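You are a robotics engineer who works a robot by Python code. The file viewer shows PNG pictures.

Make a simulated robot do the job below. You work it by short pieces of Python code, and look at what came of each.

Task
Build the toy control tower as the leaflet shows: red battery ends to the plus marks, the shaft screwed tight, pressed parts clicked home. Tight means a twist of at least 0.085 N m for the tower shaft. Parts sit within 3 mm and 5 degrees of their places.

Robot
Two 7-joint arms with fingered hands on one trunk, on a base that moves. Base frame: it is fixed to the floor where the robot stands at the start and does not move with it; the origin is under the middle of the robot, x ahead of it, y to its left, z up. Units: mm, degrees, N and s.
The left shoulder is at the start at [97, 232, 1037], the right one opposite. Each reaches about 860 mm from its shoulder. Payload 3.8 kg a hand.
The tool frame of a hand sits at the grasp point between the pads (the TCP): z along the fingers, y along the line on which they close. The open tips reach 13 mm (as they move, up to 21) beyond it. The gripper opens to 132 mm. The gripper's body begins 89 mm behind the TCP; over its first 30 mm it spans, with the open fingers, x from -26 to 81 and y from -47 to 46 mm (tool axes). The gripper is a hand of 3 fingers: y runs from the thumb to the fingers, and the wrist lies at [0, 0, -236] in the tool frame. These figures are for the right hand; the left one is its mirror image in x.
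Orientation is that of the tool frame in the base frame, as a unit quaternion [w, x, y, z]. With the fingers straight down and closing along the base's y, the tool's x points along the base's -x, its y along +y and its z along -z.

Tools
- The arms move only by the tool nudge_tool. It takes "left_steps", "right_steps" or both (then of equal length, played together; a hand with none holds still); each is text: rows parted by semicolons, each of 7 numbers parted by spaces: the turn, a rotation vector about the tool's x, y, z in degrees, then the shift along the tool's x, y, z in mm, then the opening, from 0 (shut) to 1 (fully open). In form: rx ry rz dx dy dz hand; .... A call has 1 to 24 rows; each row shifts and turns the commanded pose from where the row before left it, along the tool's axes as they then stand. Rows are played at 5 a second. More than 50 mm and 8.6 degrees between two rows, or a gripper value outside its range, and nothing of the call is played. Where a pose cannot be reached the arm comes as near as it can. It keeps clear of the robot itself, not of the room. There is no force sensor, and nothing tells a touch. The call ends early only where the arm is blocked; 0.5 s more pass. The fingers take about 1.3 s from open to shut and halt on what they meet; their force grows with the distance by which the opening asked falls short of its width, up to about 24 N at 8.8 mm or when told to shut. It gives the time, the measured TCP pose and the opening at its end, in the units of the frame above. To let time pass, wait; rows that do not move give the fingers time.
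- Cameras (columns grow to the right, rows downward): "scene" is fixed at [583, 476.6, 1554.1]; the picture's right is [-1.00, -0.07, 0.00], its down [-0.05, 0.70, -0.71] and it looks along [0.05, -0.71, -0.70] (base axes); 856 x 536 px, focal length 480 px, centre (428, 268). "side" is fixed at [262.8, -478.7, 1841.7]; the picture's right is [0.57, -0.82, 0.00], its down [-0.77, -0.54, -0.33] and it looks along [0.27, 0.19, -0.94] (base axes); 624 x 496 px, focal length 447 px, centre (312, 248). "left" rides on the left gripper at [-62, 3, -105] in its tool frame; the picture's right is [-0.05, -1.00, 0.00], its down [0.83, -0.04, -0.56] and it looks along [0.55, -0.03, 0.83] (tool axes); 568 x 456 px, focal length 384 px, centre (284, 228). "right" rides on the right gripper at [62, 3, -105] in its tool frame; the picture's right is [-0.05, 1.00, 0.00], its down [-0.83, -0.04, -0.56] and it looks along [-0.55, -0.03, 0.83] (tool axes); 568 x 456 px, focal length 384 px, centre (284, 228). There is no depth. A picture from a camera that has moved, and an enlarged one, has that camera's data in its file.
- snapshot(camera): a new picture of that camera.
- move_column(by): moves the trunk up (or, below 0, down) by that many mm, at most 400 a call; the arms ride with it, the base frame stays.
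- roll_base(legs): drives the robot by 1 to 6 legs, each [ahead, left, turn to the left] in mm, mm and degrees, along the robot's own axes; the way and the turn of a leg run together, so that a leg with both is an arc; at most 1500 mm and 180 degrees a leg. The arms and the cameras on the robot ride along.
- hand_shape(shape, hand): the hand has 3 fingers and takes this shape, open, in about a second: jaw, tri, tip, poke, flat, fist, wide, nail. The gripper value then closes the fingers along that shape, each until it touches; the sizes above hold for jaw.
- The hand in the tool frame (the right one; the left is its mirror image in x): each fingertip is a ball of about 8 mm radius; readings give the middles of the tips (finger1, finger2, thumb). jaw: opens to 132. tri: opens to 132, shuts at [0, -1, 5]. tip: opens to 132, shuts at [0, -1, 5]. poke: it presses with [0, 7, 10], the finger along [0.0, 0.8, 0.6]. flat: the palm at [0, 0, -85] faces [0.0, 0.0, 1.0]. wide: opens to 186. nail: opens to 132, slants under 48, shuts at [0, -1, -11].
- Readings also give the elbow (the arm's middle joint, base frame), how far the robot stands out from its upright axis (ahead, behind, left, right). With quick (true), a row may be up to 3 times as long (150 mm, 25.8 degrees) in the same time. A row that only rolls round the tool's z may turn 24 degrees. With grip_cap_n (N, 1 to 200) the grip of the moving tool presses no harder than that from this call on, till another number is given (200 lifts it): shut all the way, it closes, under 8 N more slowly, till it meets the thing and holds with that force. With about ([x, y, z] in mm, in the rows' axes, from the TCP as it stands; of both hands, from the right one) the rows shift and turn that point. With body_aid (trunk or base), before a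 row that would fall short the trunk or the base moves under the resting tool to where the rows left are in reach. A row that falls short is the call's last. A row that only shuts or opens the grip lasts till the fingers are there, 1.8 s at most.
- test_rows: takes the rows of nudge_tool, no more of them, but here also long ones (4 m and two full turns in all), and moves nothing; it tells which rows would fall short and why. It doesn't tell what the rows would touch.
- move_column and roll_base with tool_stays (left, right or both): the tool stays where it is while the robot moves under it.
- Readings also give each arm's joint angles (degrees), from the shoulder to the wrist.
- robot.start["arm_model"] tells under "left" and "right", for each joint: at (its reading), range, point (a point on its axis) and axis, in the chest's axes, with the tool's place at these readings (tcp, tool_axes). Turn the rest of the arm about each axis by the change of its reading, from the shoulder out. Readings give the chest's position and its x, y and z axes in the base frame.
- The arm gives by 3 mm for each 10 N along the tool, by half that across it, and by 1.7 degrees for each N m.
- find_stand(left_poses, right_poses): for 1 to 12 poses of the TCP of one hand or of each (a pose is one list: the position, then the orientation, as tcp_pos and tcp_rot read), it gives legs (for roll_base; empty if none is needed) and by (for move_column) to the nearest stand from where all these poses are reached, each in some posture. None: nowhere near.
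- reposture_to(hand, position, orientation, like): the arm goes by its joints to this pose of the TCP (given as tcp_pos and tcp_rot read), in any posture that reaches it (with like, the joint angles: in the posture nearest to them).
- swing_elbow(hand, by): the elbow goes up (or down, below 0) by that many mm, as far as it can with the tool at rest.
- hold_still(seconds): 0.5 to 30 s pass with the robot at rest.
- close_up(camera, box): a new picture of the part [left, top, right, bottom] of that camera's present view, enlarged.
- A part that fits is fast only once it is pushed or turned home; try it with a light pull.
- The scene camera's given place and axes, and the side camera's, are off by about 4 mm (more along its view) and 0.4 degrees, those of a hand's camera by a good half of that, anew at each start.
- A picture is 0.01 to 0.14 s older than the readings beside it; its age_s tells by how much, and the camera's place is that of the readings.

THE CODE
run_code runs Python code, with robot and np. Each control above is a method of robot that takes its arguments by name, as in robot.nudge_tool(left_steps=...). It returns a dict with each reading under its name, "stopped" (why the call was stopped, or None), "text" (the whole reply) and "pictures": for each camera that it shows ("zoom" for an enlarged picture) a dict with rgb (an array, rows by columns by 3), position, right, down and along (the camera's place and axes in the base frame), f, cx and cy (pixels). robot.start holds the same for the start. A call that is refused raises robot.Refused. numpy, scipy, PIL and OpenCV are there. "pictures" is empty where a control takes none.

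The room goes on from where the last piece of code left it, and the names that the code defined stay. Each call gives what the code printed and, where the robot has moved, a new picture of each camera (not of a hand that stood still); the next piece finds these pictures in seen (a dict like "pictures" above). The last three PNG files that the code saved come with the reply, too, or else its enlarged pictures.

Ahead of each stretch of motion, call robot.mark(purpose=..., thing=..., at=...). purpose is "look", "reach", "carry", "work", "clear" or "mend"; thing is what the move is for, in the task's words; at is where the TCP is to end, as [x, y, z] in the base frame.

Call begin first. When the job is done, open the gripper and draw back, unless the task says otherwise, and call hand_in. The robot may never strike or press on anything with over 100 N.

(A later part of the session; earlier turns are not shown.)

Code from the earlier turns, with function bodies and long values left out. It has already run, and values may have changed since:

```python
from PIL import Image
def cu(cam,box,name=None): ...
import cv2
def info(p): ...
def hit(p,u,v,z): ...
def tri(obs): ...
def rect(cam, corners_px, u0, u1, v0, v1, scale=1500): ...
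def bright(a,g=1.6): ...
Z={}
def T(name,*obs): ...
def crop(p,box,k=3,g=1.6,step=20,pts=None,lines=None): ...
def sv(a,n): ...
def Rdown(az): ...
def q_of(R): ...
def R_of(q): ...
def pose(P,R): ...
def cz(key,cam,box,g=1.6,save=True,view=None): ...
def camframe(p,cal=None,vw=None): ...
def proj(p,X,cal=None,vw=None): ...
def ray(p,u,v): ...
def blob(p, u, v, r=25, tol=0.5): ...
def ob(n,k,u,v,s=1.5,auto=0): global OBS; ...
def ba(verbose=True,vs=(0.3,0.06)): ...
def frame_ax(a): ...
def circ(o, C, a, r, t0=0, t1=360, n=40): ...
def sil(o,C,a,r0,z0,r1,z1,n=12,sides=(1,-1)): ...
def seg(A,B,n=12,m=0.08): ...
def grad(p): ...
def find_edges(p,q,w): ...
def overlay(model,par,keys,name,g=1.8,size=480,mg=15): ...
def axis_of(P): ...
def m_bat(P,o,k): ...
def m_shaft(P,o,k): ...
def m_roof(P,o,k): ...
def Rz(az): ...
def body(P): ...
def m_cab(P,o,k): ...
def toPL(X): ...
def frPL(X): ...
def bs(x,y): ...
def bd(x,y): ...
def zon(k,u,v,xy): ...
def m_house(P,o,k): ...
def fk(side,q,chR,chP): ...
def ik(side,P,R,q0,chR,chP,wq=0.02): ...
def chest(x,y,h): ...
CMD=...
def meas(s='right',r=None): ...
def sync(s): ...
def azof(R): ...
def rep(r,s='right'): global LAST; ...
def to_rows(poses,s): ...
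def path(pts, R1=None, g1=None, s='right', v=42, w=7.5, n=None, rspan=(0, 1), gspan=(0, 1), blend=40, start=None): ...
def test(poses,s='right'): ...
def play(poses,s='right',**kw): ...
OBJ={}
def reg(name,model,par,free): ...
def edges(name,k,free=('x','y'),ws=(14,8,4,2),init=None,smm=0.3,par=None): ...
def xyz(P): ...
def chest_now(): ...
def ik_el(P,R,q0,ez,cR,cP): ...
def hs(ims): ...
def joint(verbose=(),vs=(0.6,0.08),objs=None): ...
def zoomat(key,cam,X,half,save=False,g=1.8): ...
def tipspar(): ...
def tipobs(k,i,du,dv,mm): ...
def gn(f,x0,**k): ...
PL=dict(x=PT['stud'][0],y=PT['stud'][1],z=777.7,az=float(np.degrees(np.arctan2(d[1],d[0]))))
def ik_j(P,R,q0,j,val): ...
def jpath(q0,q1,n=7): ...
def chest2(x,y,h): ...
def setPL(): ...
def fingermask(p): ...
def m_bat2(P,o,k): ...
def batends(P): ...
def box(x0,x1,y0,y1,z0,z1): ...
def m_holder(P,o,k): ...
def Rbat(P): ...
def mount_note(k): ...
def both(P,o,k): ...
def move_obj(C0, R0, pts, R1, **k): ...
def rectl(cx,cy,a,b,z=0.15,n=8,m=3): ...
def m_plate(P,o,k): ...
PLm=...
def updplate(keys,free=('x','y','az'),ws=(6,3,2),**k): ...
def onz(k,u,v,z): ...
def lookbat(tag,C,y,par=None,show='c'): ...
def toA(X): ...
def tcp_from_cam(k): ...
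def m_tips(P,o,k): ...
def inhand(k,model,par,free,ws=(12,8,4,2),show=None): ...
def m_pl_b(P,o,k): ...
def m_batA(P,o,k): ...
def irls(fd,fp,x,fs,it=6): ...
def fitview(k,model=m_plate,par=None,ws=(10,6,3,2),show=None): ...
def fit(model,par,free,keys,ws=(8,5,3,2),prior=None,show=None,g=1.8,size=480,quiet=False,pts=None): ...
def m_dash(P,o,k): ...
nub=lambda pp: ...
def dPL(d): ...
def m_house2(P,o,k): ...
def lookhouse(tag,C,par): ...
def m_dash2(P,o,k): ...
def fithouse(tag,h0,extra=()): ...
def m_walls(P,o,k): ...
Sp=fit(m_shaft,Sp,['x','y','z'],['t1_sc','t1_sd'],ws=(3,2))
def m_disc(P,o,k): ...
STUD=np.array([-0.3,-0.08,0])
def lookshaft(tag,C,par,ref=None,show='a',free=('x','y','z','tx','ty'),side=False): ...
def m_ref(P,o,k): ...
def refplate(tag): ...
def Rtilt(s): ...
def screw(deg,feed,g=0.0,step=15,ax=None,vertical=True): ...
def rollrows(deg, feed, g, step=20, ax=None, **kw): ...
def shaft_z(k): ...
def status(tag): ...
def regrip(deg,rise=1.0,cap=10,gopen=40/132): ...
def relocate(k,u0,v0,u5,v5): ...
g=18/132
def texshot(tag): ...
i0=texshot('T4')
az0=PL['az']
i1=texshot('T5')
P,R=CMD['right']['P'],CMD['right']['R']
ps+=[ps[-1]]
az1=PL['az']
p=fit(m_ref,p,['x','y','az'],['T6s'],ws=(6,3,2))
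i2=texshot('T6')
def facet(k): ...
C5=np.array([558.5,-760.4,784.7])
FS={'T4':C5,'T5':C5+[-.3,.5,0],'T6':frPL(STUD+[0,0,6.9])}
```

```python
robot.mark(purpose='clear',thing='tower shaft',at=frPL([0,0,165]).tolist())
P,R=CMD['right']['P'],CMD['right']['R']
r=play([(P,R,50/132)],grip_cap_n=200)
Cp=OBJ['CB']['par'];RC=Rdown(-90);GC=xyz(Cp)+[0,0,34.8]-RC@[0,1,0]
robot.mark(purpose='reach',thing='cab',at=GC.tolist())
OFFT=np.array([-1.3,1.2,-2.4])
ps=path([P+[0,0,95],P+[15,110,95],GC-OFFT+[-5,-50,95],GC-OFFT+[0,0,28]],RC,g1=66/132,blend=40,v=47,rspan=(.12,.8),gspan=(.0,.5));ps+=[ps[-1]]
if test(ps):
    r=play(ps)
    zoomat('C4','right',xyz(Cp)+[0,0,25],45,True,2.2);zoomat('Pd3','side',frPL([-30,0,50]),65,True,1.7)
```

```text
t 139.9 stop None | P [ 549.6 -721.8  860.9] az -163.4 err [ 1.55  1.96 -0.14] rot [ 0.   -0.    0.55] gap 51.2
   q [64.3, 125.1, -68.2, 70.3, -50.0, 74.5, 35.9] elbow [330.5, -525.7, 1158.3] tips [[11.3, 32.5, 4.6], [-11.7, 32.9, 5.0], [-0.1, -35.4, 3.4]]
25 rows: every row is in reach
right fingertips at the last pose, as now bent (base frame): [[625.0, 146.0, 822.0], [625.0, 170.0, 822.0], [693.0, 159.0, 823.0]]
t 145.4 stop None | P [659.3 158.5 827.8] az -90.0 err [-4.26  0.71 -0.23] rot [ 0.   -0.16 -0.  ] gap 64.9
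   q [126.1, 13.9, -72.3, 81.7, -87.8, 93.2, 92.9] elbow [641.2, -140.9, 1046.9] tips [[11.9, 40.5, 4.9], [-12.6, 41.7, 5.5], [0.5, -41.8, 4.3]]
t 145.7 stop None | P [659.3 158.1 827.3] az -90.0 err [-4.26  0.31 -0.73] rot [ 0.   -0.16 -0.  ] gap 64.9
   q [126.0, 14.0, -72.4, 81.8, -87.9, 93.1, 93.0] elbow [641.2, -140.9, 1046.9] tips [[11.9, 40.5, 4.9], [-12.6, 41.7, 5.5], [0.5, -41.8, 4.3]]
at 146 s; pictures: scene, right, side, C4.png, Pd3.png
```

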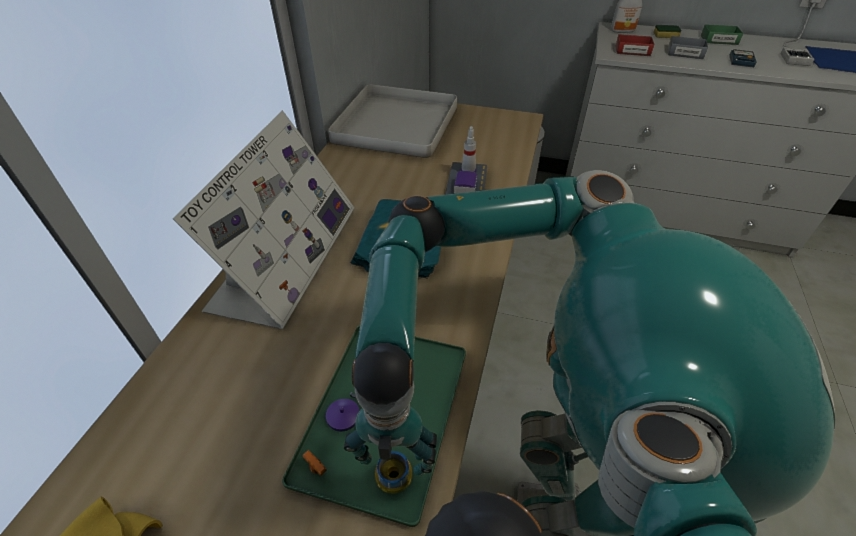

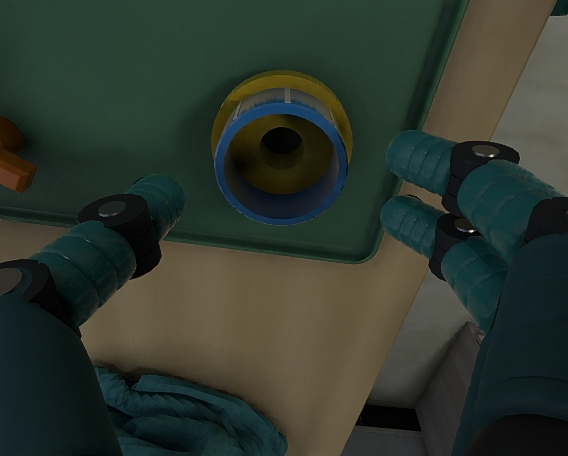

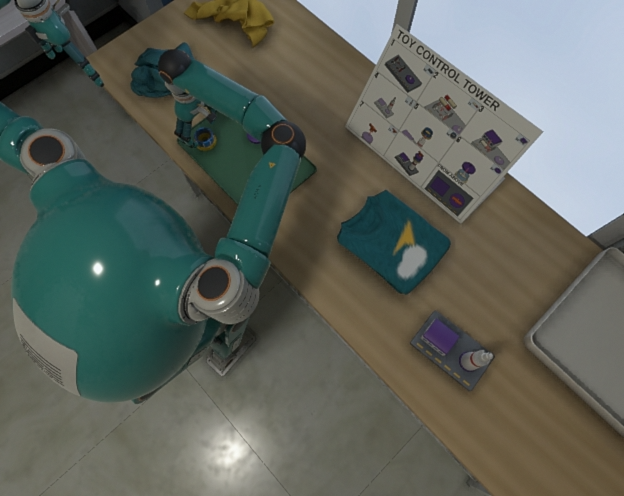

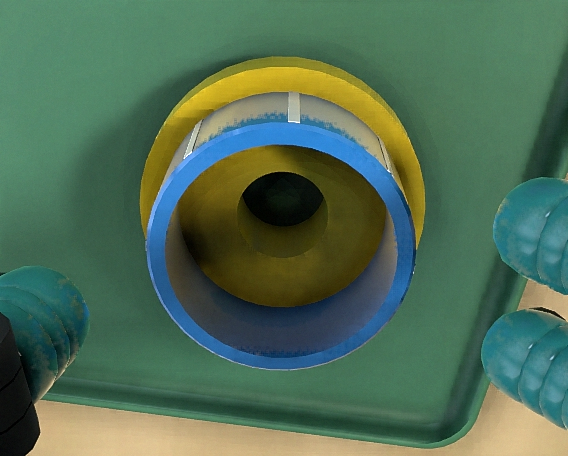

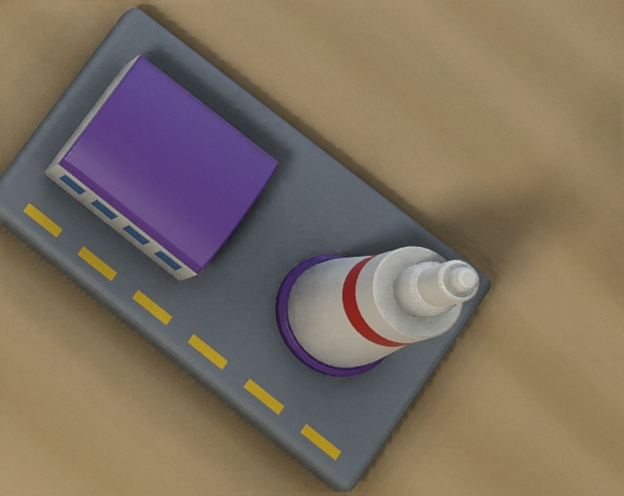

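```python
fitview('C4',m_cab,Cp,show='a');Pt=tcp_from_cam('C4');tc=meas()[1].T@(xyz(Cp)-Pt);print(Pt-CMD['right']['P'],'cab in tool',tc)
zoomat('Ps3','scene',frPL([-20,0,60]),70)
p=fit(m_ref,PLm,['x','y','az'],['Pd3','Ps3'],ws=(6,3,2));PLm.update(p);PL.update({f:PLm[f] for f in('x','y','z','az')})
C=frPL(STUD+[0,0,6.9]);ST=fit(m_shaft,dict(Sp,x=C[0],y=C[1],z=C[2],tx=0,ty=0),['x','y','z','tx','ty'],['Pd3','Ps3'],ws=(6,3,2),show='b');print(toPL(xyz(ST)))
```

```text
view C4 [ 0.63  0.38 -1.16  0.    0.01 -0.  ] med 0.24 n 154
[-3.73  0.22 -1.01] cab in tool [-0.98 -1.25 64.2 ]
{'x': 548.41, 'y': -723.78, 'az': -95.17} sd [0.04 0.04 0.03] med 0.12 n 428
{'x': 548.58, 'y': -723.84, 'z': 784.64, 'tx': -0.03, 'ty': 0.14} sd [0.08 0.09 0.09 0.06 0.07] med 0.22 n 280
[0.04 0.18 6.83]
at 146 s; pictures: a.png, b.png
```

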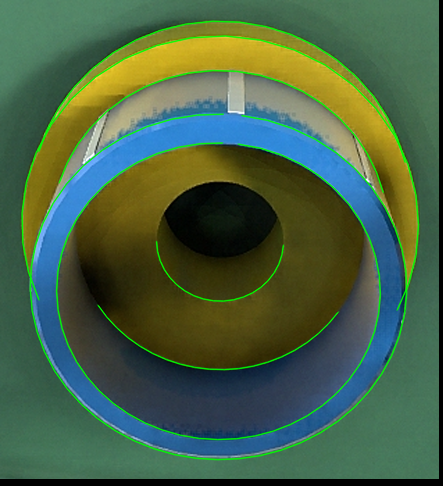

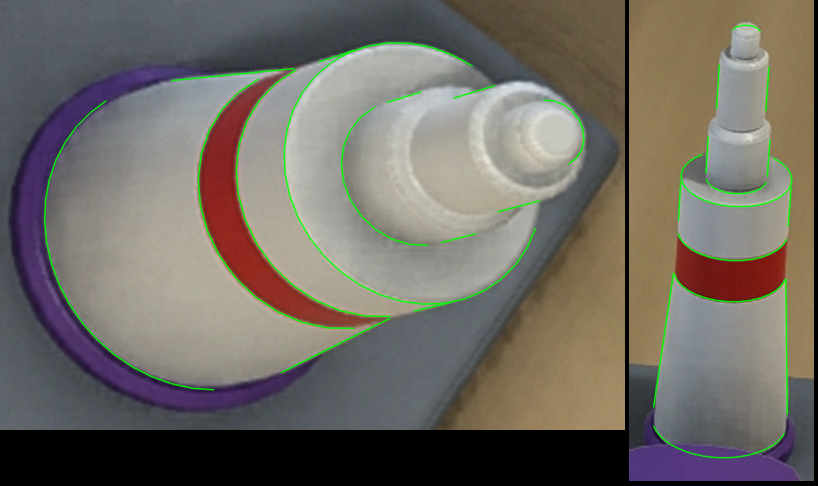

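```python
R=CMD['right']['R'];P=CMD['right']['P']+R@(tc-[0,1.3,34.8])
ps=path([P],g1=59/132,n=5);ps+=[(P,R,0.0),(P,R,0.0),(P,R,0.0)]
r=play(ps,grip_cap_n=8)
zoomat('C5','right',xyz(Cp)+[0,0,25],45,True,2.2);zoomat('C5s','scene',xyz(Cp)+[0,0,25],40);zoomat('C5d','side',xyz(Cp)+[0,0,25],40)
c5=fit(m_cab,dict(Cp,tx=0,ty=0),['x','y','z'],['C5'],ws=(10,6,3,2));t5=meas()[1].T@(xyz(c5)-tcp_from_cam('C5'));print('cab in tool',t5)
```

```text
t 148.5 stop None | P [660.5 158.3 799.7] az -90.1 err [-5.61 -0.46  1.07] rot [ 0.   -0.16 -0.08] gap 43.7
   q [123.6, 13.3, -74.4, 81.7, -90.1, 90.9, 92.8] elbow [641.9, -139.3, 1030.1] tips [[12.6, 29.2, 5.1], [-11.7, 30.1, 5.1], [-0.7, -29.8, 4.2]]
{'x': 659.41, 'y': 158.09, 'z': 763.48} sd [0.03 0.05 0.1 ] med 0.3 n 145
cab in tool [-0.28  1.46 35.56]
at 149 s; pictures: scene, right, side, C5.png
```

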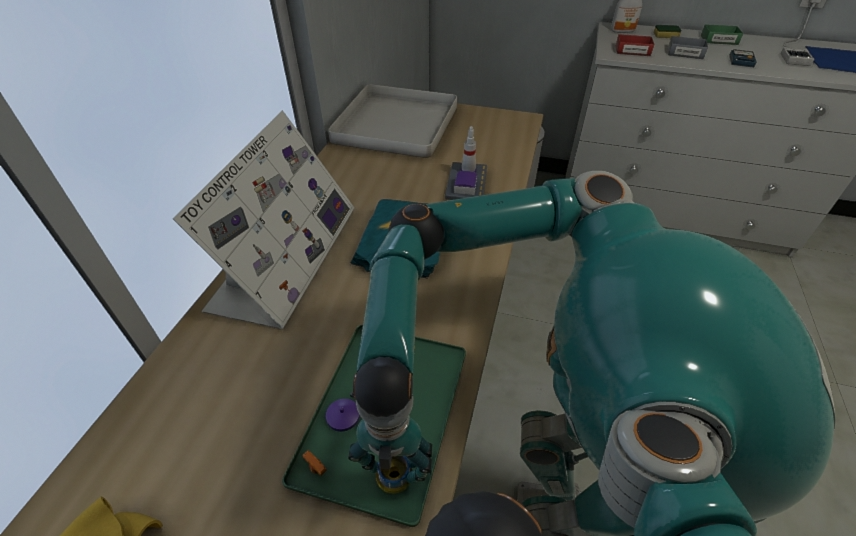

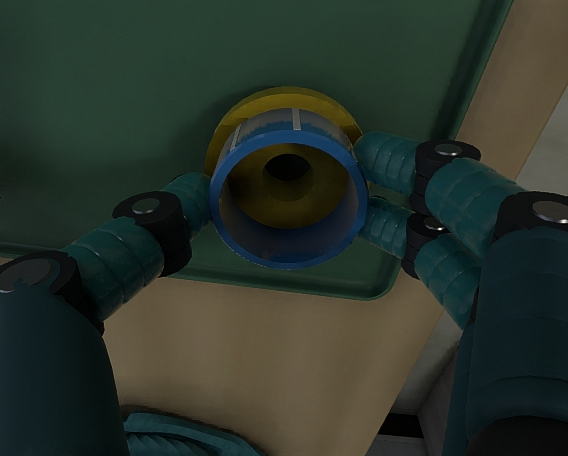

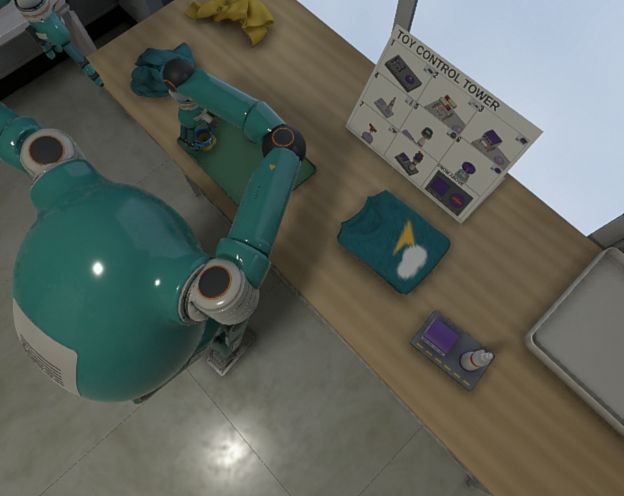

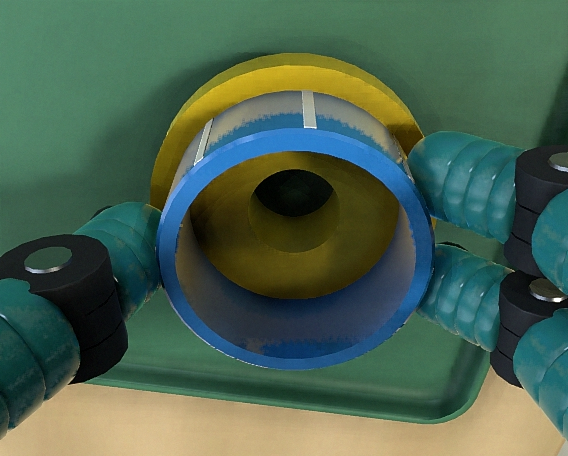

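```python
AXS=np.array([548.5,-723.8,784.6]);RT=Rdown(-90)
Pg=AXS+[0,0,135]-RT@t5-np.array([-3,0,-1])
robot.mark(purpose='carry',thing='cab',at=(AXS+[0,0,82]-RT@t5).tolist())
P=CMD['right']['P']
ps=path([P+[-2,-15,70],Pg+[15,130,22],Pg+[0,0,22],Pg],RT,blend=45,v=48);ps+=[ps[-1]]
def m_tower(P,o,k): return m_ref(P,o,k)+m_shaft(ST,o,k)[:8]
def reftower(tag,show='b'):
    zoomat(tag+'k','right',frPL([-10,-10,40]),75);zoomat(tag+'p','scene',frPL([-45,0,10]),30);fingermask(Z[tag+'k']);fingermask(Z[tag+'p'])
    p=fit(m_ref,PLm,['x','y','az'],[tag+'p'],ws=(6,3,2),quiet=True);print('plate',{f:round(p[f]-PLm[f],2) for f in('x','y','az')})
    if max(abs(p[f]-PLm[f]) for f in('x','y','az'))>0.5:
        d=np.array([p['x']-PLm['x'],p['y']-PLm['y'],0]);AXS[:]+=d;ST['x']+=d[0];ST['y']+=d[1]
        PLm.update(p);PL.update({f:PLm[f] for f in('x','y','z','az')});print('PLATE UPDATED')
    fitview(tag+'k',m_tower,show=show)
def lookpart(tag,model,par,h,hz,half=40,free=('x','y','z','tx','ty'),mask=True,ws=(16,10,6,3,2),side=False,ref=True):
    C=AXS+[0,0,h];zoomat(tag,'right',C+[0,0,hz],half);zoomat(tag+'s','scene',C+[0,0,hz-10],30);ks=[tag,tag+'s']
    if side: zoomat(tag+'d','side',C+[0,0,hz-10],30);ks.append(tag+'d')
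    if mask:
        for k in ks: fingermask(Z[k])
    if ref: reftower(tag)
    s=fit(model,dict(par,x=C[0],y=C[1],z=C[2],tx=0,ty=0),list(free),ks,ws=ws,show='a',g=2.2)
    Pt=tcp_from_cam(tag);print('tcp-cmd',Pt-CMD['right']['P'],'in tool',meas()[1].T@(xyz(s)-Pt),'| rel. to shaft foot',xyz(s)-AXS);return s
if test(ps):
    r=play(ps)
    c6=lookpart('C6',m_cab,Cp,135,22,mask=False)
```

```text
23 rows: every row is in reach
right fingertips at the last pose, as now bent (base frame): [[523.0, -736.0, 950.0], [522.0, -712.0, 950.0], [582.0, -724.0, 951.0]]
t 153.3 stop None | P [ 551.3 -723.7  954.8] az -89.8 err [-1.66  0.38 -1.36] rot [ 0.08 -0.08  0.16] gap 43.0
   q [96.9, 121.8, -69.0, 61.3, -71.7, 99.5, -34.2] elbow [325.8, -535.7, 1132.4] tips [[12.6, 29.2, 5.1], [-11.7, 30.1, 5.1], [-0.7, -29.8, 4.2]]
plate {'x': 0.03, 'y': -0.18, 'az': 0.0}
view C6k [ 1.02 -0.28 -0.39  0.03  0.05  0.07] med 0.34 n 155
{'x': 550.0, 'y': -725.35, 'z': 919.79, 'tx': -0.3, 'ty': 0.5} sd [0.06 0.06 0.05 0.12 0.1 ] med 0.38 n 258
tcp-cmd [-2.24 -1.46 -0.97] in tool [-0.14  0.76 35.4 ] | rel. to shaft foot [  1.5   -1.55 135.19]
at 153 s; pictures: scene, right, side, b.png, a.png
```

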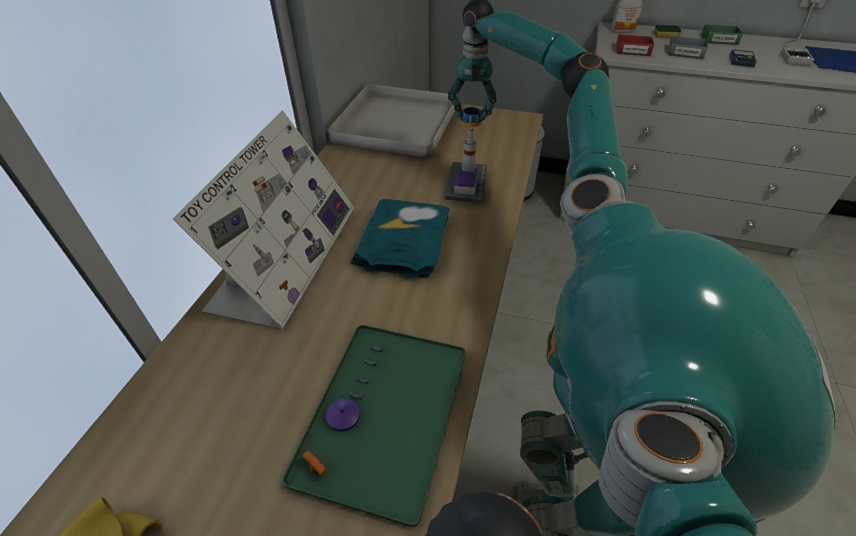

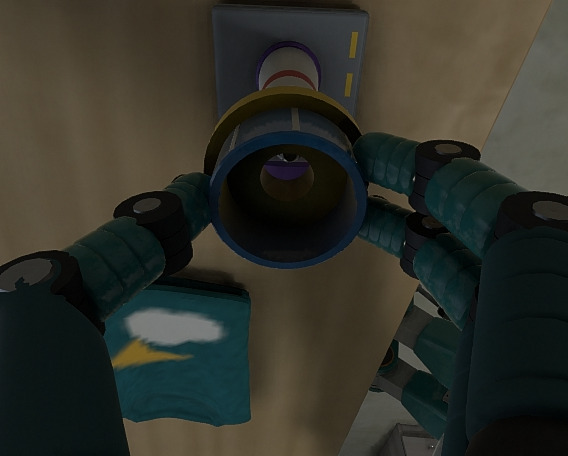

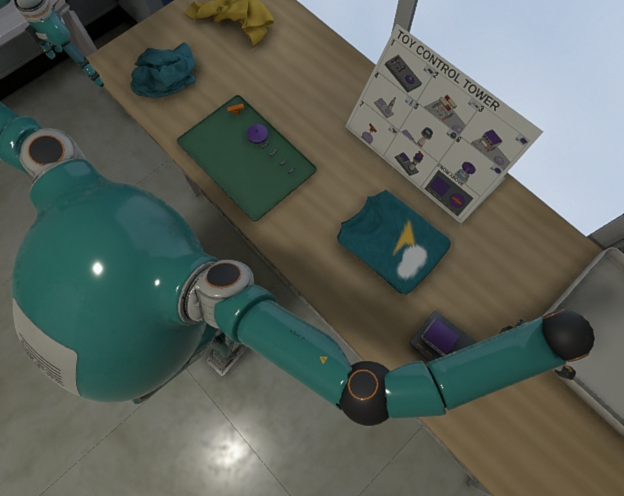

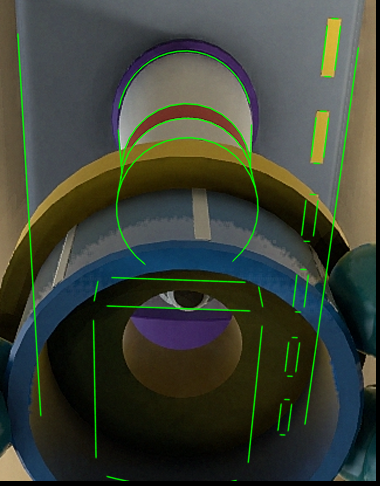

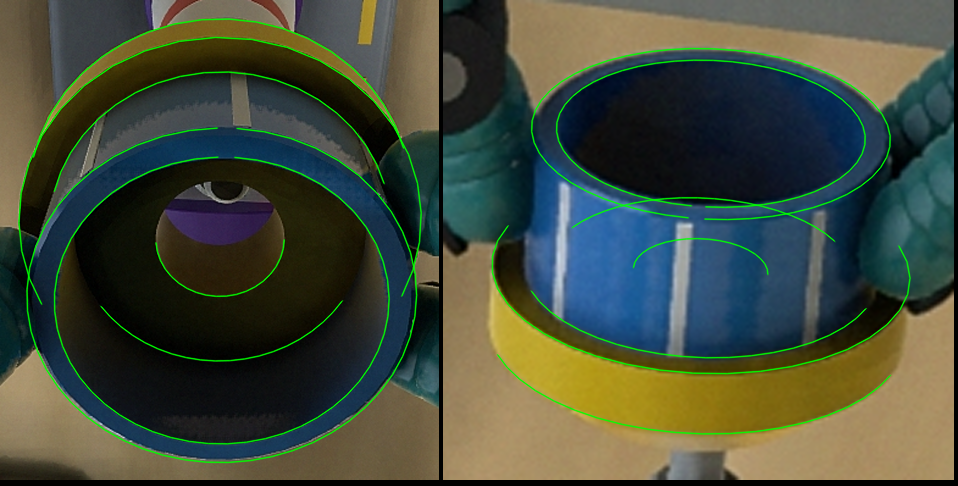

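```python
ps=move_obj(xyz(c6),Rtilt(c6),[AXS+[0,0,130],AXS+[0,0,104]],np.eye(3),n=7,rspan=(0,.3),blend=3);ps+=[ps[-1]]
r=play(ps)
def m_tower(P,o,k): return m_dash2(P,o,k)[:8]+m_shaft(ST,o,k)[:7]
c7=lookpart('C7',m_cab,Cp,104,22,mask=False)
def m_top(P,o,k):
    C=xyz(P);a=np.array([0,0,1.]);return sil(o,C,a,3.97,123.5,3.97,128.5,6)+sil(o,C,a,7.1,110,7.1,120,8)+[circ(o,C+a*129.4,a,3.95,110,250,10)]
tp_=fit(m_top,dict(zip('xyz',AXS)),['x','y'],['C7'],ws=(8,4,2),show='c',g=3);print(xyz(tp_)-AXS)
```

```text
t 155.0 stop None | P [ 551.5 -723.4  924.1] az -89.5 err [-0.15 -0.55 -0.86] rot [ 0.07 -0.06  0.49] gap 43.0
   q [95.4, 122.6, -74.3, 64.6, -67.9, 93.7, -34.2] elbow [321.5, -538.3, 1132.8] tips [[12.6, 29.2, 5.1], [-11.7, 30.1, 5.1], [-0.7, -29.8, 4.2]]
plate {'x': 0.01, 'y': -0.17, 'az': -0.0}
view C7k [ 0.65 -0.29 -0.68  0.    0.03  0.06] med 0.27 n 76
{'x': 549.92, 'y': -723.9, 'z': 888.67, 'tx': 0.09, 'ty': 0.1} sd [0.06 0.05 0.05 0.11 0.09] med 0.4 n 253
tcp-cmd [-0.19 -1.28 -0.52] in tool [ 0.11  1.39 35.78] | rel. to shaft foot [  1.42  -0.1  104.07]
{'x': 548.73, 'y': -724.05} sd [0.05 0.09] med 0.23 n 25
[ 0.23 -0.25  0.  ]
at 155 s; pictures: scene, right, side, b.png, a.png, c.png
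```

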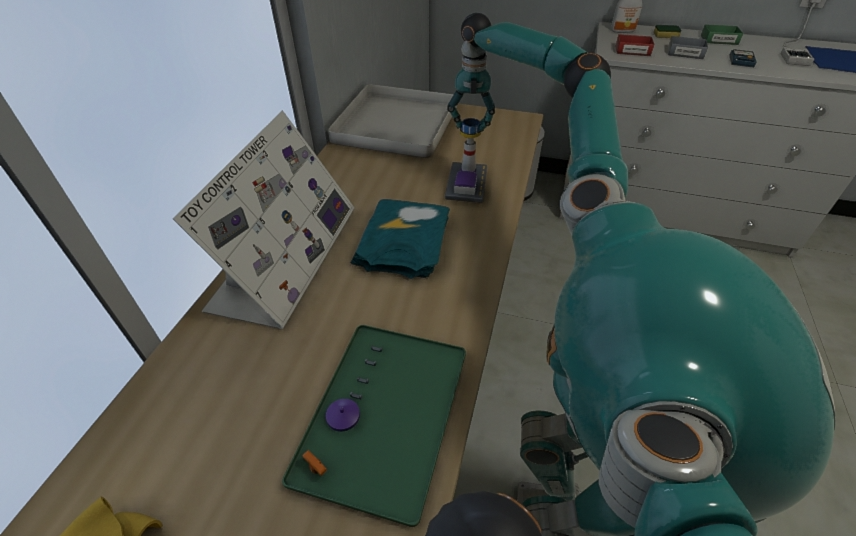

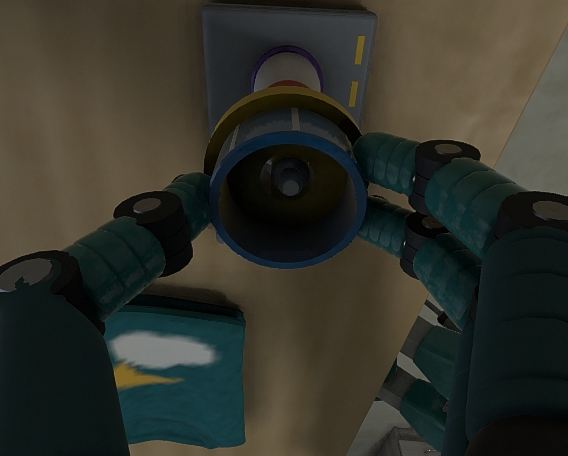

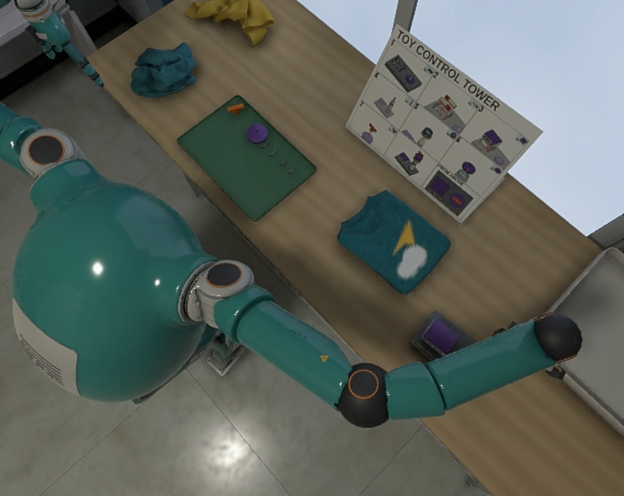

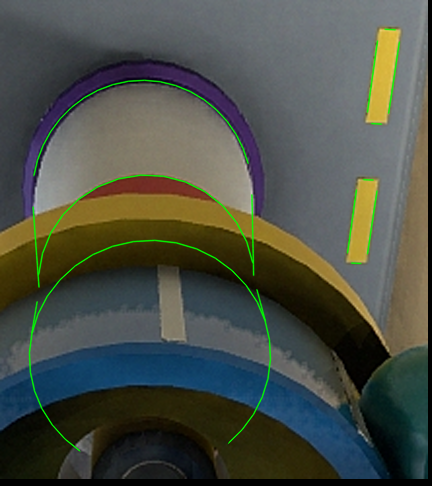

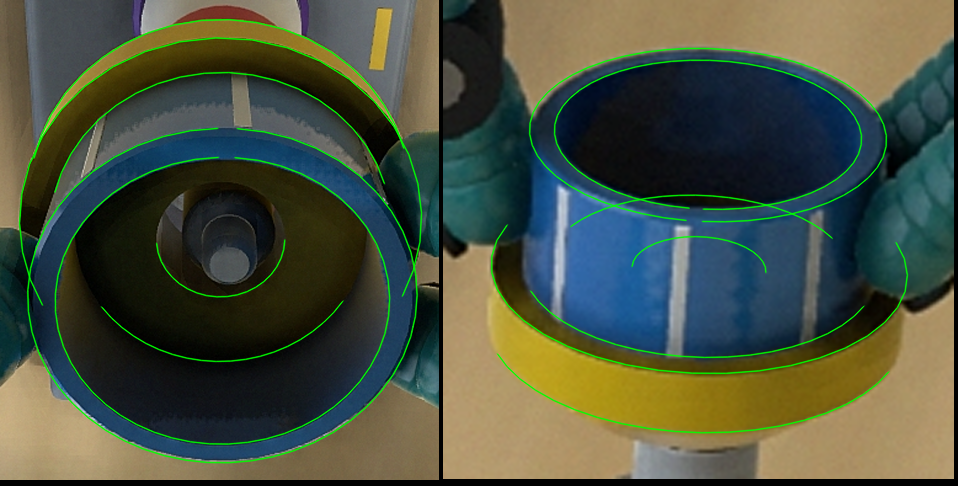

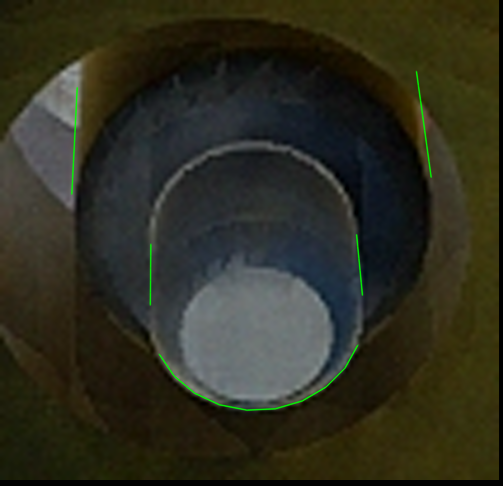

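```python
P=CMD['right']['P']+[-1.2,-0.1,0];R=CMD['right']['R']
ps=[(P,R,0.0)]+path([P+[0,0,-20]],n=6,start=(P,R,0.0));ps+=[ps[-1]]
r=play(ps)
c8=lookpart('C8',m_cab,Cp,84,22,mask=False)
```

```text
t 156.7 stop None | P [ 548.2 -722.7  904.9] az -89.5 err [-2.25  0.25 -0.06] rot [-0.09 -0.06  0.49] gap 43.6
   q [94.4, 123.2, -77.7, 66.7, -65.7, 89.6, -34.2] elbow [320.5, -536.0, 1131.8] tips [[12.6, 29.2, 5.1], [-12.6, 29.5, 4.7], [-0.7, -29.8, 4.2]]
plate {'x': 0.02, 'y': -0.19, 'az': -0.01}
view C8k [-0.03 -0.78 -0.89  0.04  0.02  0.05] med 0.35 n 72
{'x': 548.42, 'y': -723.84, 'z': 868.72, 'tx': 0.19, 'ty': -0.24} sd [0.06 0.06 0.05 0.11 0.09] med 0.47 n 254
tcp-cmd [-0.94 -1.53 -0.6 ] in tool [-0.39  0.93 35.65] | rel. to shaft foot [-0.08 -0.04 84.12]
at 157 s; pictures: scene, right, side, b.png, a.png
```

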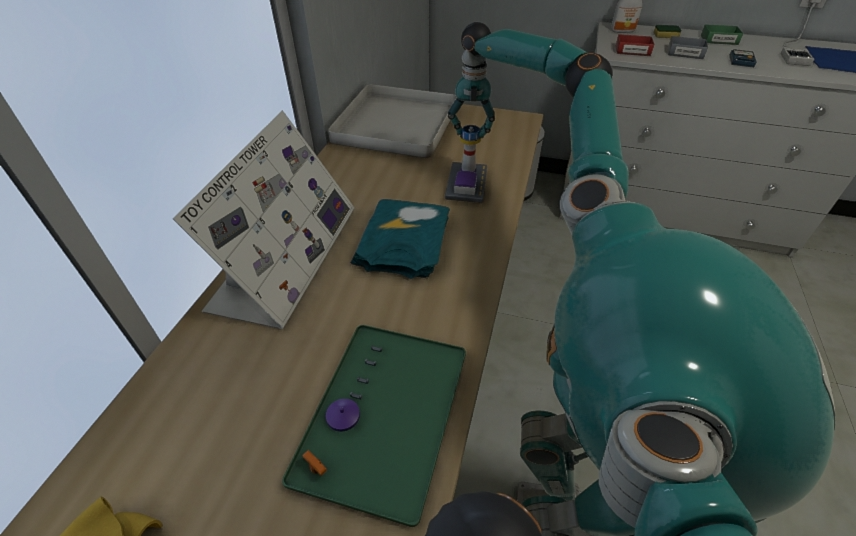

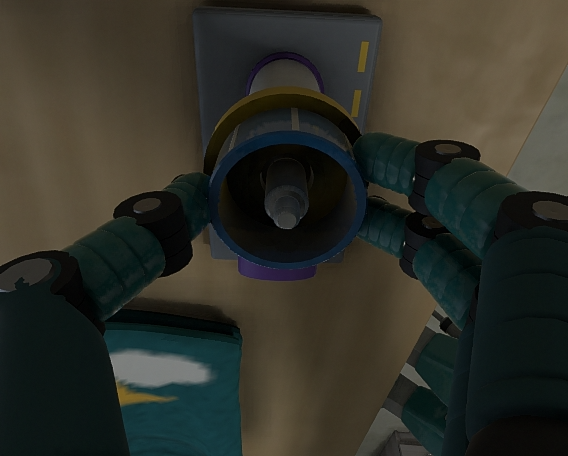

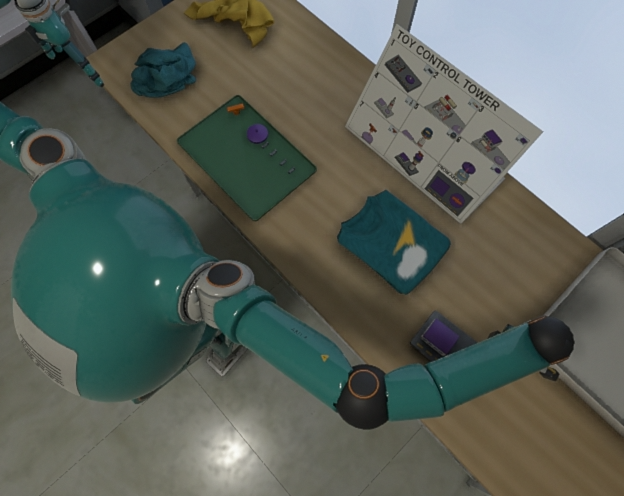

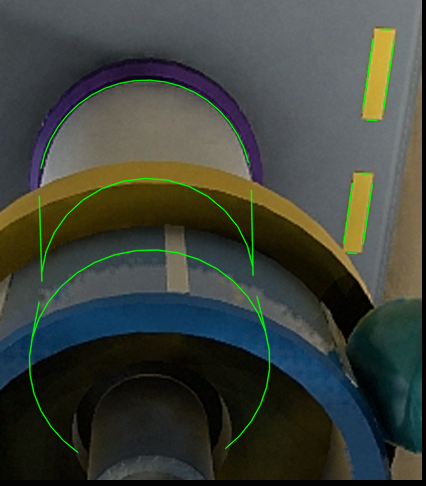

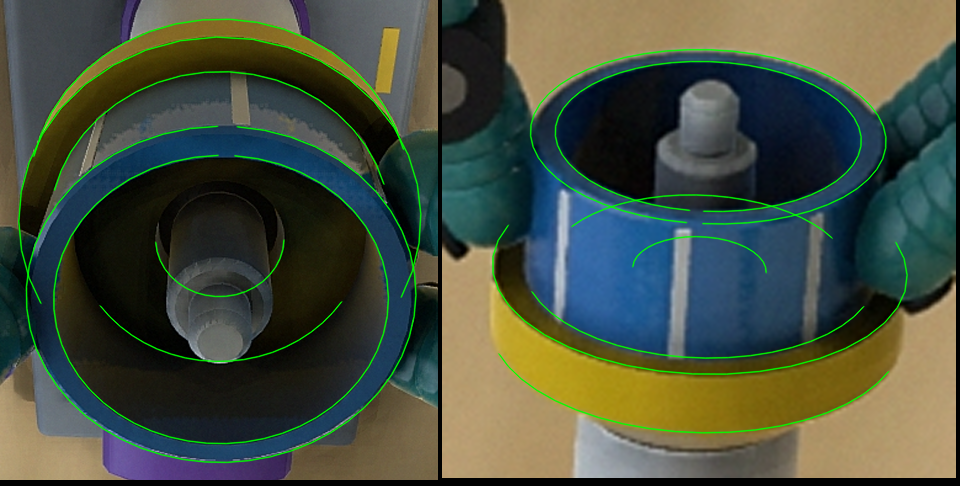

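```python
robot.mark(purpose='work',thing='cab, press home',at=(AXS+[0,0,82]-RT@t5).tolist())
P=CMD['right']['P']
ps=path([P+[0,0,-9.5]],n=5);ps+=[ps[-1]]
r=play(ps,grip_cap_n=20)
c9=lookpart('C9',m_cab,Cp,82.3,22,mask=False)
robot.mark(purpose='work',thing='cab, light pull to check the fit',at=(AXS+[0,0,85]-RT@t5).tolist())
P=CMD['right']['P']
ps=path([P+[0,0,10.0]],n=5);ps+=[ps[-1]]
r=play(ps,grip_cap_n=6)
c10=lookpart('C10',m_cab,Cp,83,22,mask=False)
```

```text
t 158.0 stop None | P [ 548.9 -722.3  901.3] az -89.5 err [-1.55  0.65  5.84] rot [-0.26 -0.38  0.48] gap 42.0
   q [94.1, 123.4, -78.4, 67.2, -65.2, 88.4, -34.2] elbow [317.9, -538.6, 1134.6] tips [[11.9, 27.3, 5.5], [-11.5, 28.3, 2.8], [-0.3, -29.1, 3.7]]
plate {'x': 0.02, 'y': -0.2, 'az': -0.01}
view C9k [ 0.58 -0.6  -0.98  0.04  0.03  0.06] med 0.33 n 73
{'x': 548.05, 'y': -723.63, 'z': 866.75, 'tx': -0.13, 'ty': -0.08} sd [0.07 0.06 0.05 0.13 0.1 ] med 0.38 n 228
tcp-cmd [-1.16 -0.89  5.51] in tool [-0.07  1.29 34.22] | rel. to shaft foot [-0.45  0.17 82.15]
t 159.3 stop None | P [ 549.9 -722.7  905.9] az -89.4 err [-0.55  0.25  0.44] rot [-0.17  0.18  0.65] gap 41.4
   q [93.9, 123.1, -77.4, 66.7, -65.6, 89.5, -34.2] elbow [317.3, -535.4, 1134.8] tips [[12.1, 29.1, 4.9], [-11.8, 28.9, 5.4], [-0.1, -29.6, 4.6]]
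plate {'x': 0.03, 'y': -0.17, 'az': 0.0}
view C10k [ 0.46 -0.39 -0.85  0.03  0.02  0.04] med 0.3 n 72
{'x': 548.9, 'y': -723.53, 'z': 867.55, 'tx': 0.8, 'ty': 0.13} sd [0.06 0.06 0.05 0.13 0.1 ] med 0.45 n 251
tcp-cmd [-0.64 -1.   -1.71] in tool [-0.22  0.59 36.21] | rel. to shaft foot [ 0.4   0.27 82.95]
at 159 s; pictures: scene, side, b.png, a.png
```

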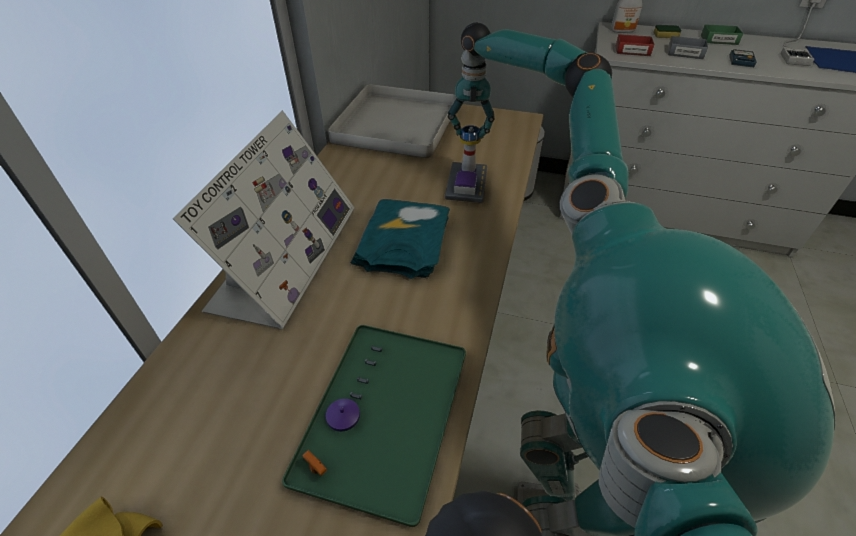

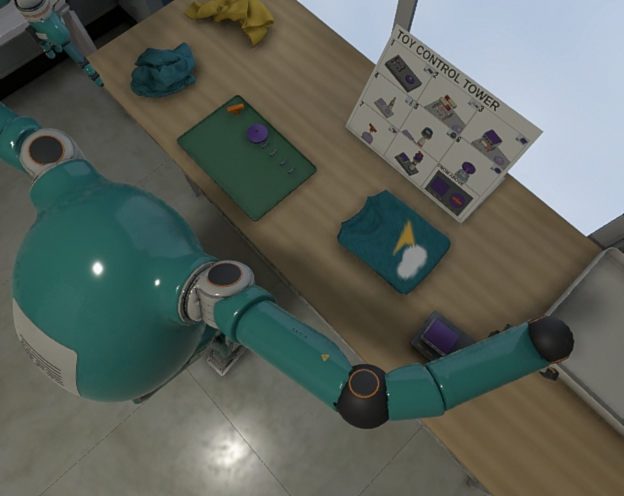

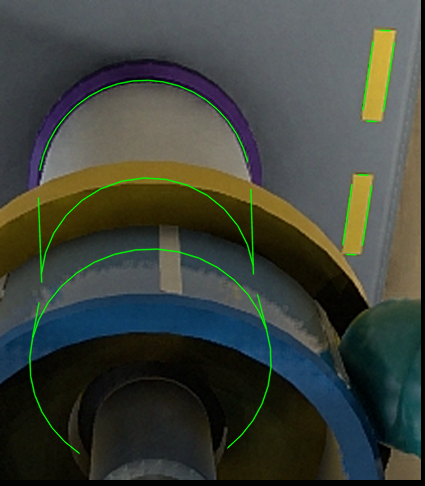

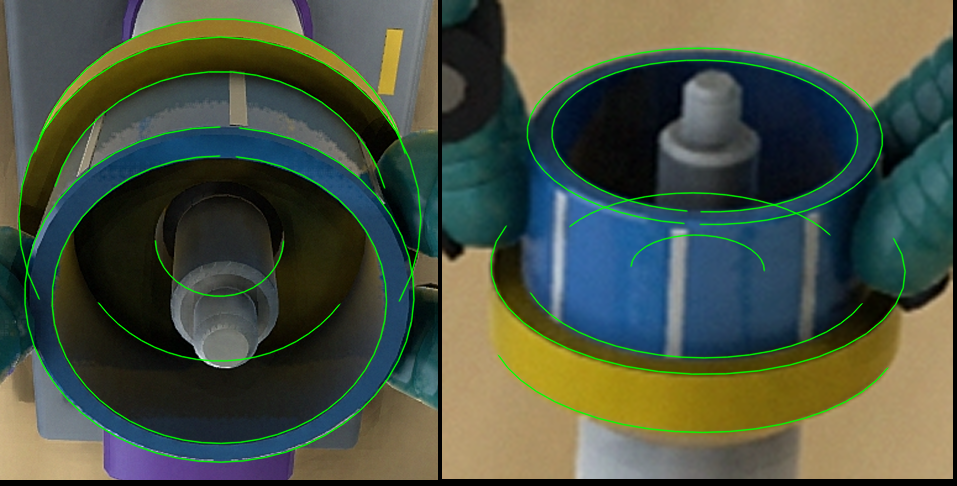

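```python
P=CMD['right']['P']
ps=path([P+[-0.5,0,3.0]],n=3);ps+=[ps[-1]]
r=play(ps)
c11=lookpart('C11',m_cab,Cp,85,22,mask=False)
for k in('C8','C9','C10','C11'):
    t_=fit(m_top,dict(zip('xyz',AXS)),['x','y'],[k+'s'],ws=(4,2),quiet=True,prior=dict(y=1));print(k,xyz(t_)-AXS)
sv(hs([crop(Z[k+'s'],[340,150,520,330],2.2,2.6,0) for k in('C8','C9','C10','C11')]),'c')
```

```text
t 160.2 stop None | P [ 549.  -722.7  905.6] az -89.5 err [-0.95  0.25 -2.86] rot [-0.09  0.1   0.49] gap 41.8
   q [93.9, 123.2, -76.9, 66.5, -65.8, 90.0, -34.3] elbow [318.3, -537.4, 1134.6] tips [[12.1, 29.1, 4.9], [-11.8, 28.9, 5.4], [-0.1, -29.6, 4.6]]
plate {'x': 0.01, 'y': -0.18, 'az': -0.01}
view C11k [ 0.15 -0.81 -1.37  0.05  0.03  0.05] med 0.24 n 60
{'x': 548.58, 'y': -723.85, 'z': 870.86, 'tx': 0.63, 'ty': -0.2} sd [0.07 0.07 0.06 0.14 0.11] med 0.45 n 193
tcp-cmd [-0.23 -1.62 -0.43] in tool [-0.46  0.87 37.18] | rel. to shaft foot [ 0.08 -0.05 86.26]
C8 [ 0.05 -0.36  0.  ]
C9 [ 0.07 -0.33  0.  ]
C10 [ 0.16 -0.42  0.  ]
C11 [ 0.09 -0.36  0.  ]
at 160 s; pictures: scene, right, side, b.png, a.png, c.png
```

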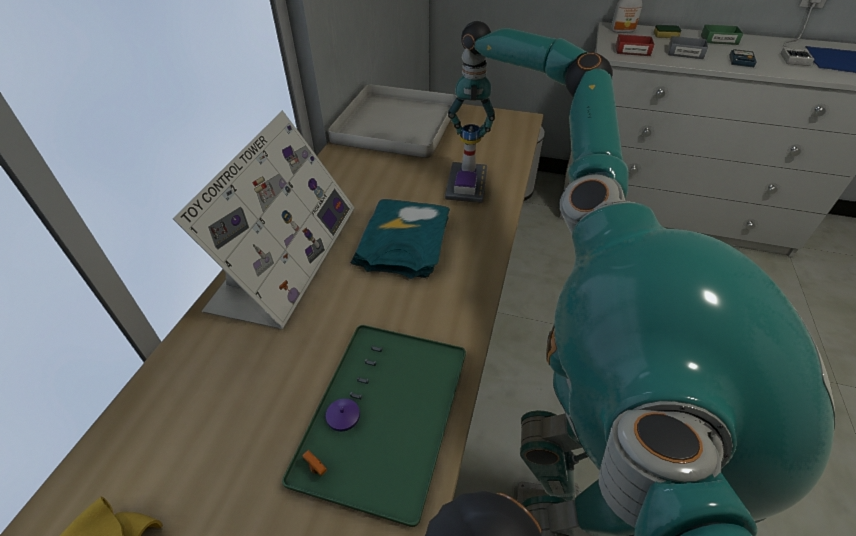

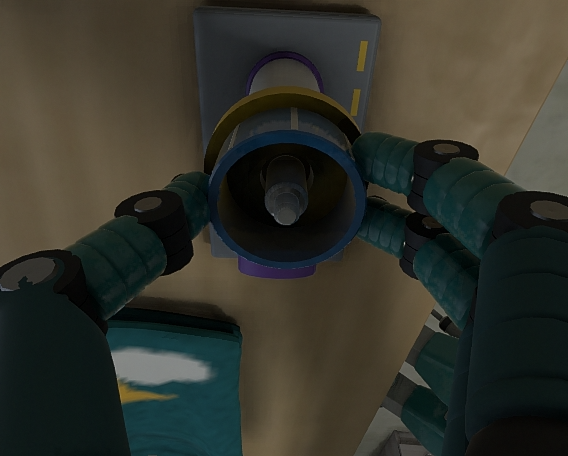

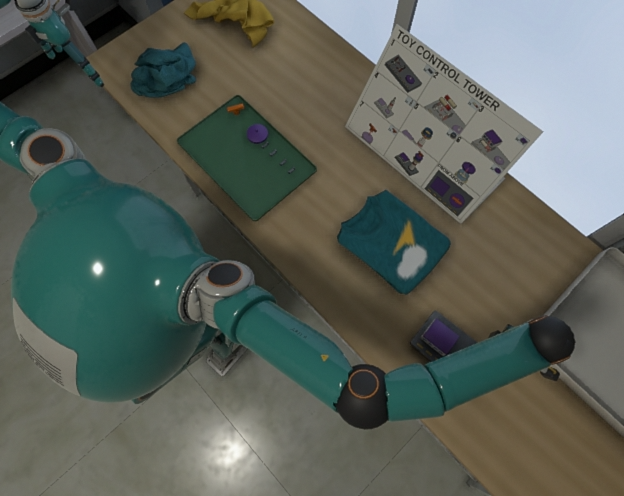

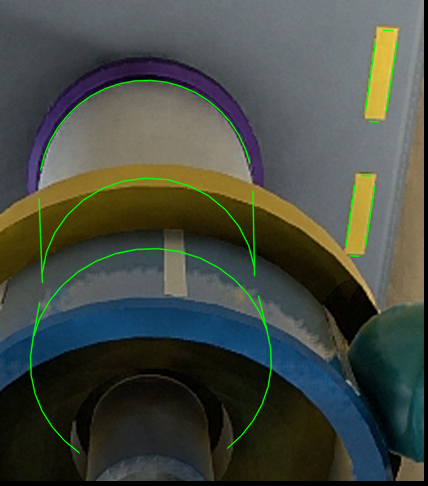

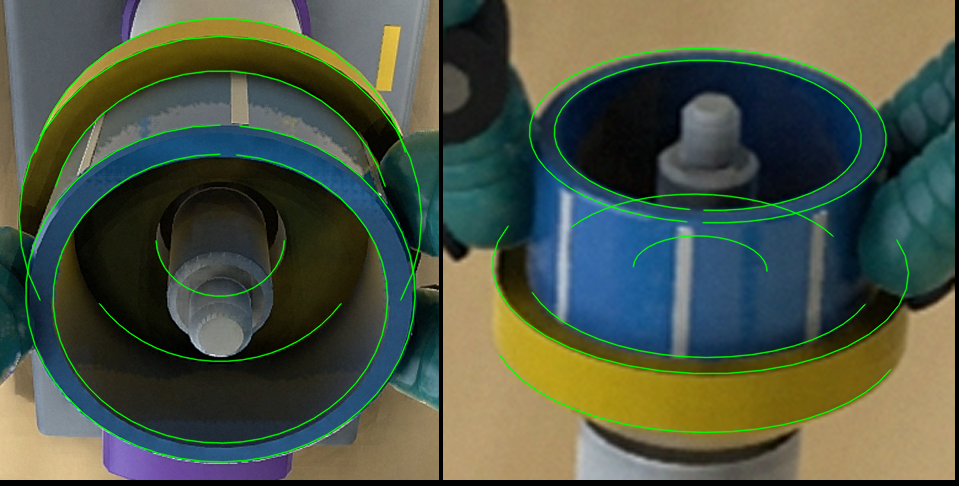

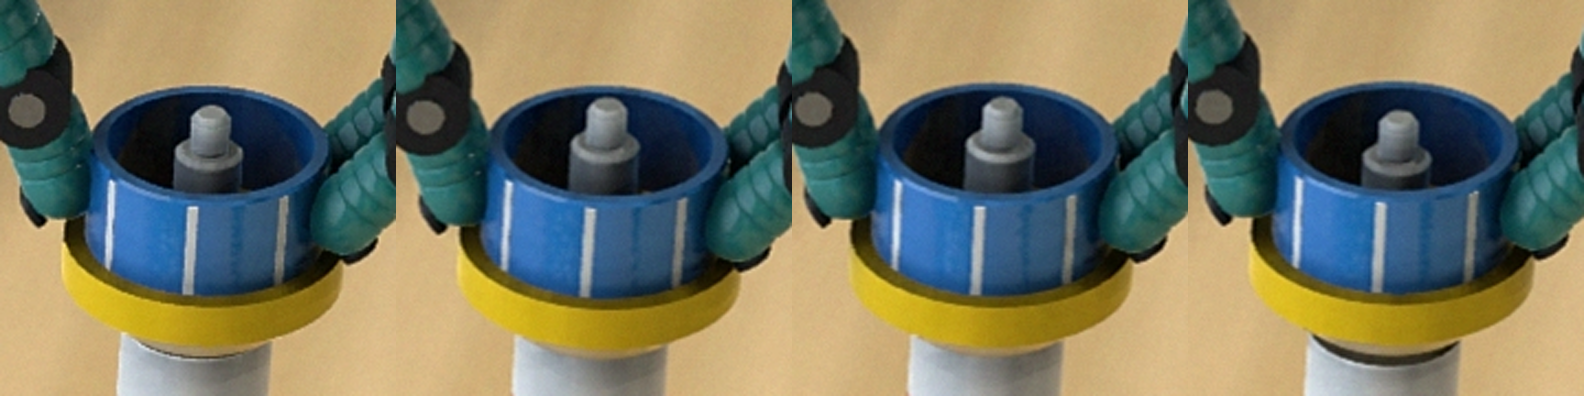

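```python
robot.mark(purpose='work',thing='cab, lift clear and press home again',at=(AXS+[0,0,82]-RT@t5).tolist())
P=CMD['right']['P'];R=CMD['right']['R']
ps=path([P+[0,0,17]],n=4);top=ps[-1][0]
ps+=path([P+[0,0,-3]],start=(top,R,0.0),n=5)
r=play(ps,grip_cap_n=12)
P=CMD['right']['P']
ps=path([P+[0,0,-14]],n=6);ps+=[ps[-1]]*2
r=play(ps,grip_cap_n=200)
c12=lookpart('C12',m_cab,Cp,82.3,22,mask=False)
```

```text
t 162.3 stop None | P [ 548.2 -723.   905.1] az -89.4 err [-1.75 -0.05 -0.36] rot [-0.17  0.02  0.57] gap 40.9
   q [97.4, 123.3, -79.7, 67.2, -66.9, 90.0, -33.9] elbow [317.1, -540.0, 1130.9] tips [[12.4, 27.7, 5.1], [-11.8, 28.9, 5.4], [0.1, -28.6, 4.4]]
t 164.0 stop None | P [ 548.7 -723.3  900.8] az -89.5 err [-1.25 -0.35  9.34] rot [-0.26 -0.38  0.48] gap 42.2
   q [96.9, 123.3, -80.4, 67.4, -66.3, 88.6, -33.9] elbow [317.1, -540.0, 1130.9] tips [[12.2, 26.2, 4.6], [-12.0, 28.2, 3.6], [-0.6, -29.0, 3.3]]
plate {'x': 0.02, 'y': -0.16, 'az': 0.0}
view C12k [-0.17 -0.02 -0.74  0.01  0.    0.04] med 0.18 n 73
{'x': 548.12, 'y': -723.73, 'z': 866.78, 'tx': -0.12, 'ty': 0.01} sd [0.08 0.06 0.05 0.13 0.1 ] med 0.48 n 239
tcp-cmd [-1.38 -0.91  9.74] in tool [ 0.02  0.5  34.42] | rel. to shaft foot [-0.38  0.07 82.18]
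at 164 s; pictures: scene, right, side, b.png, a.png
```

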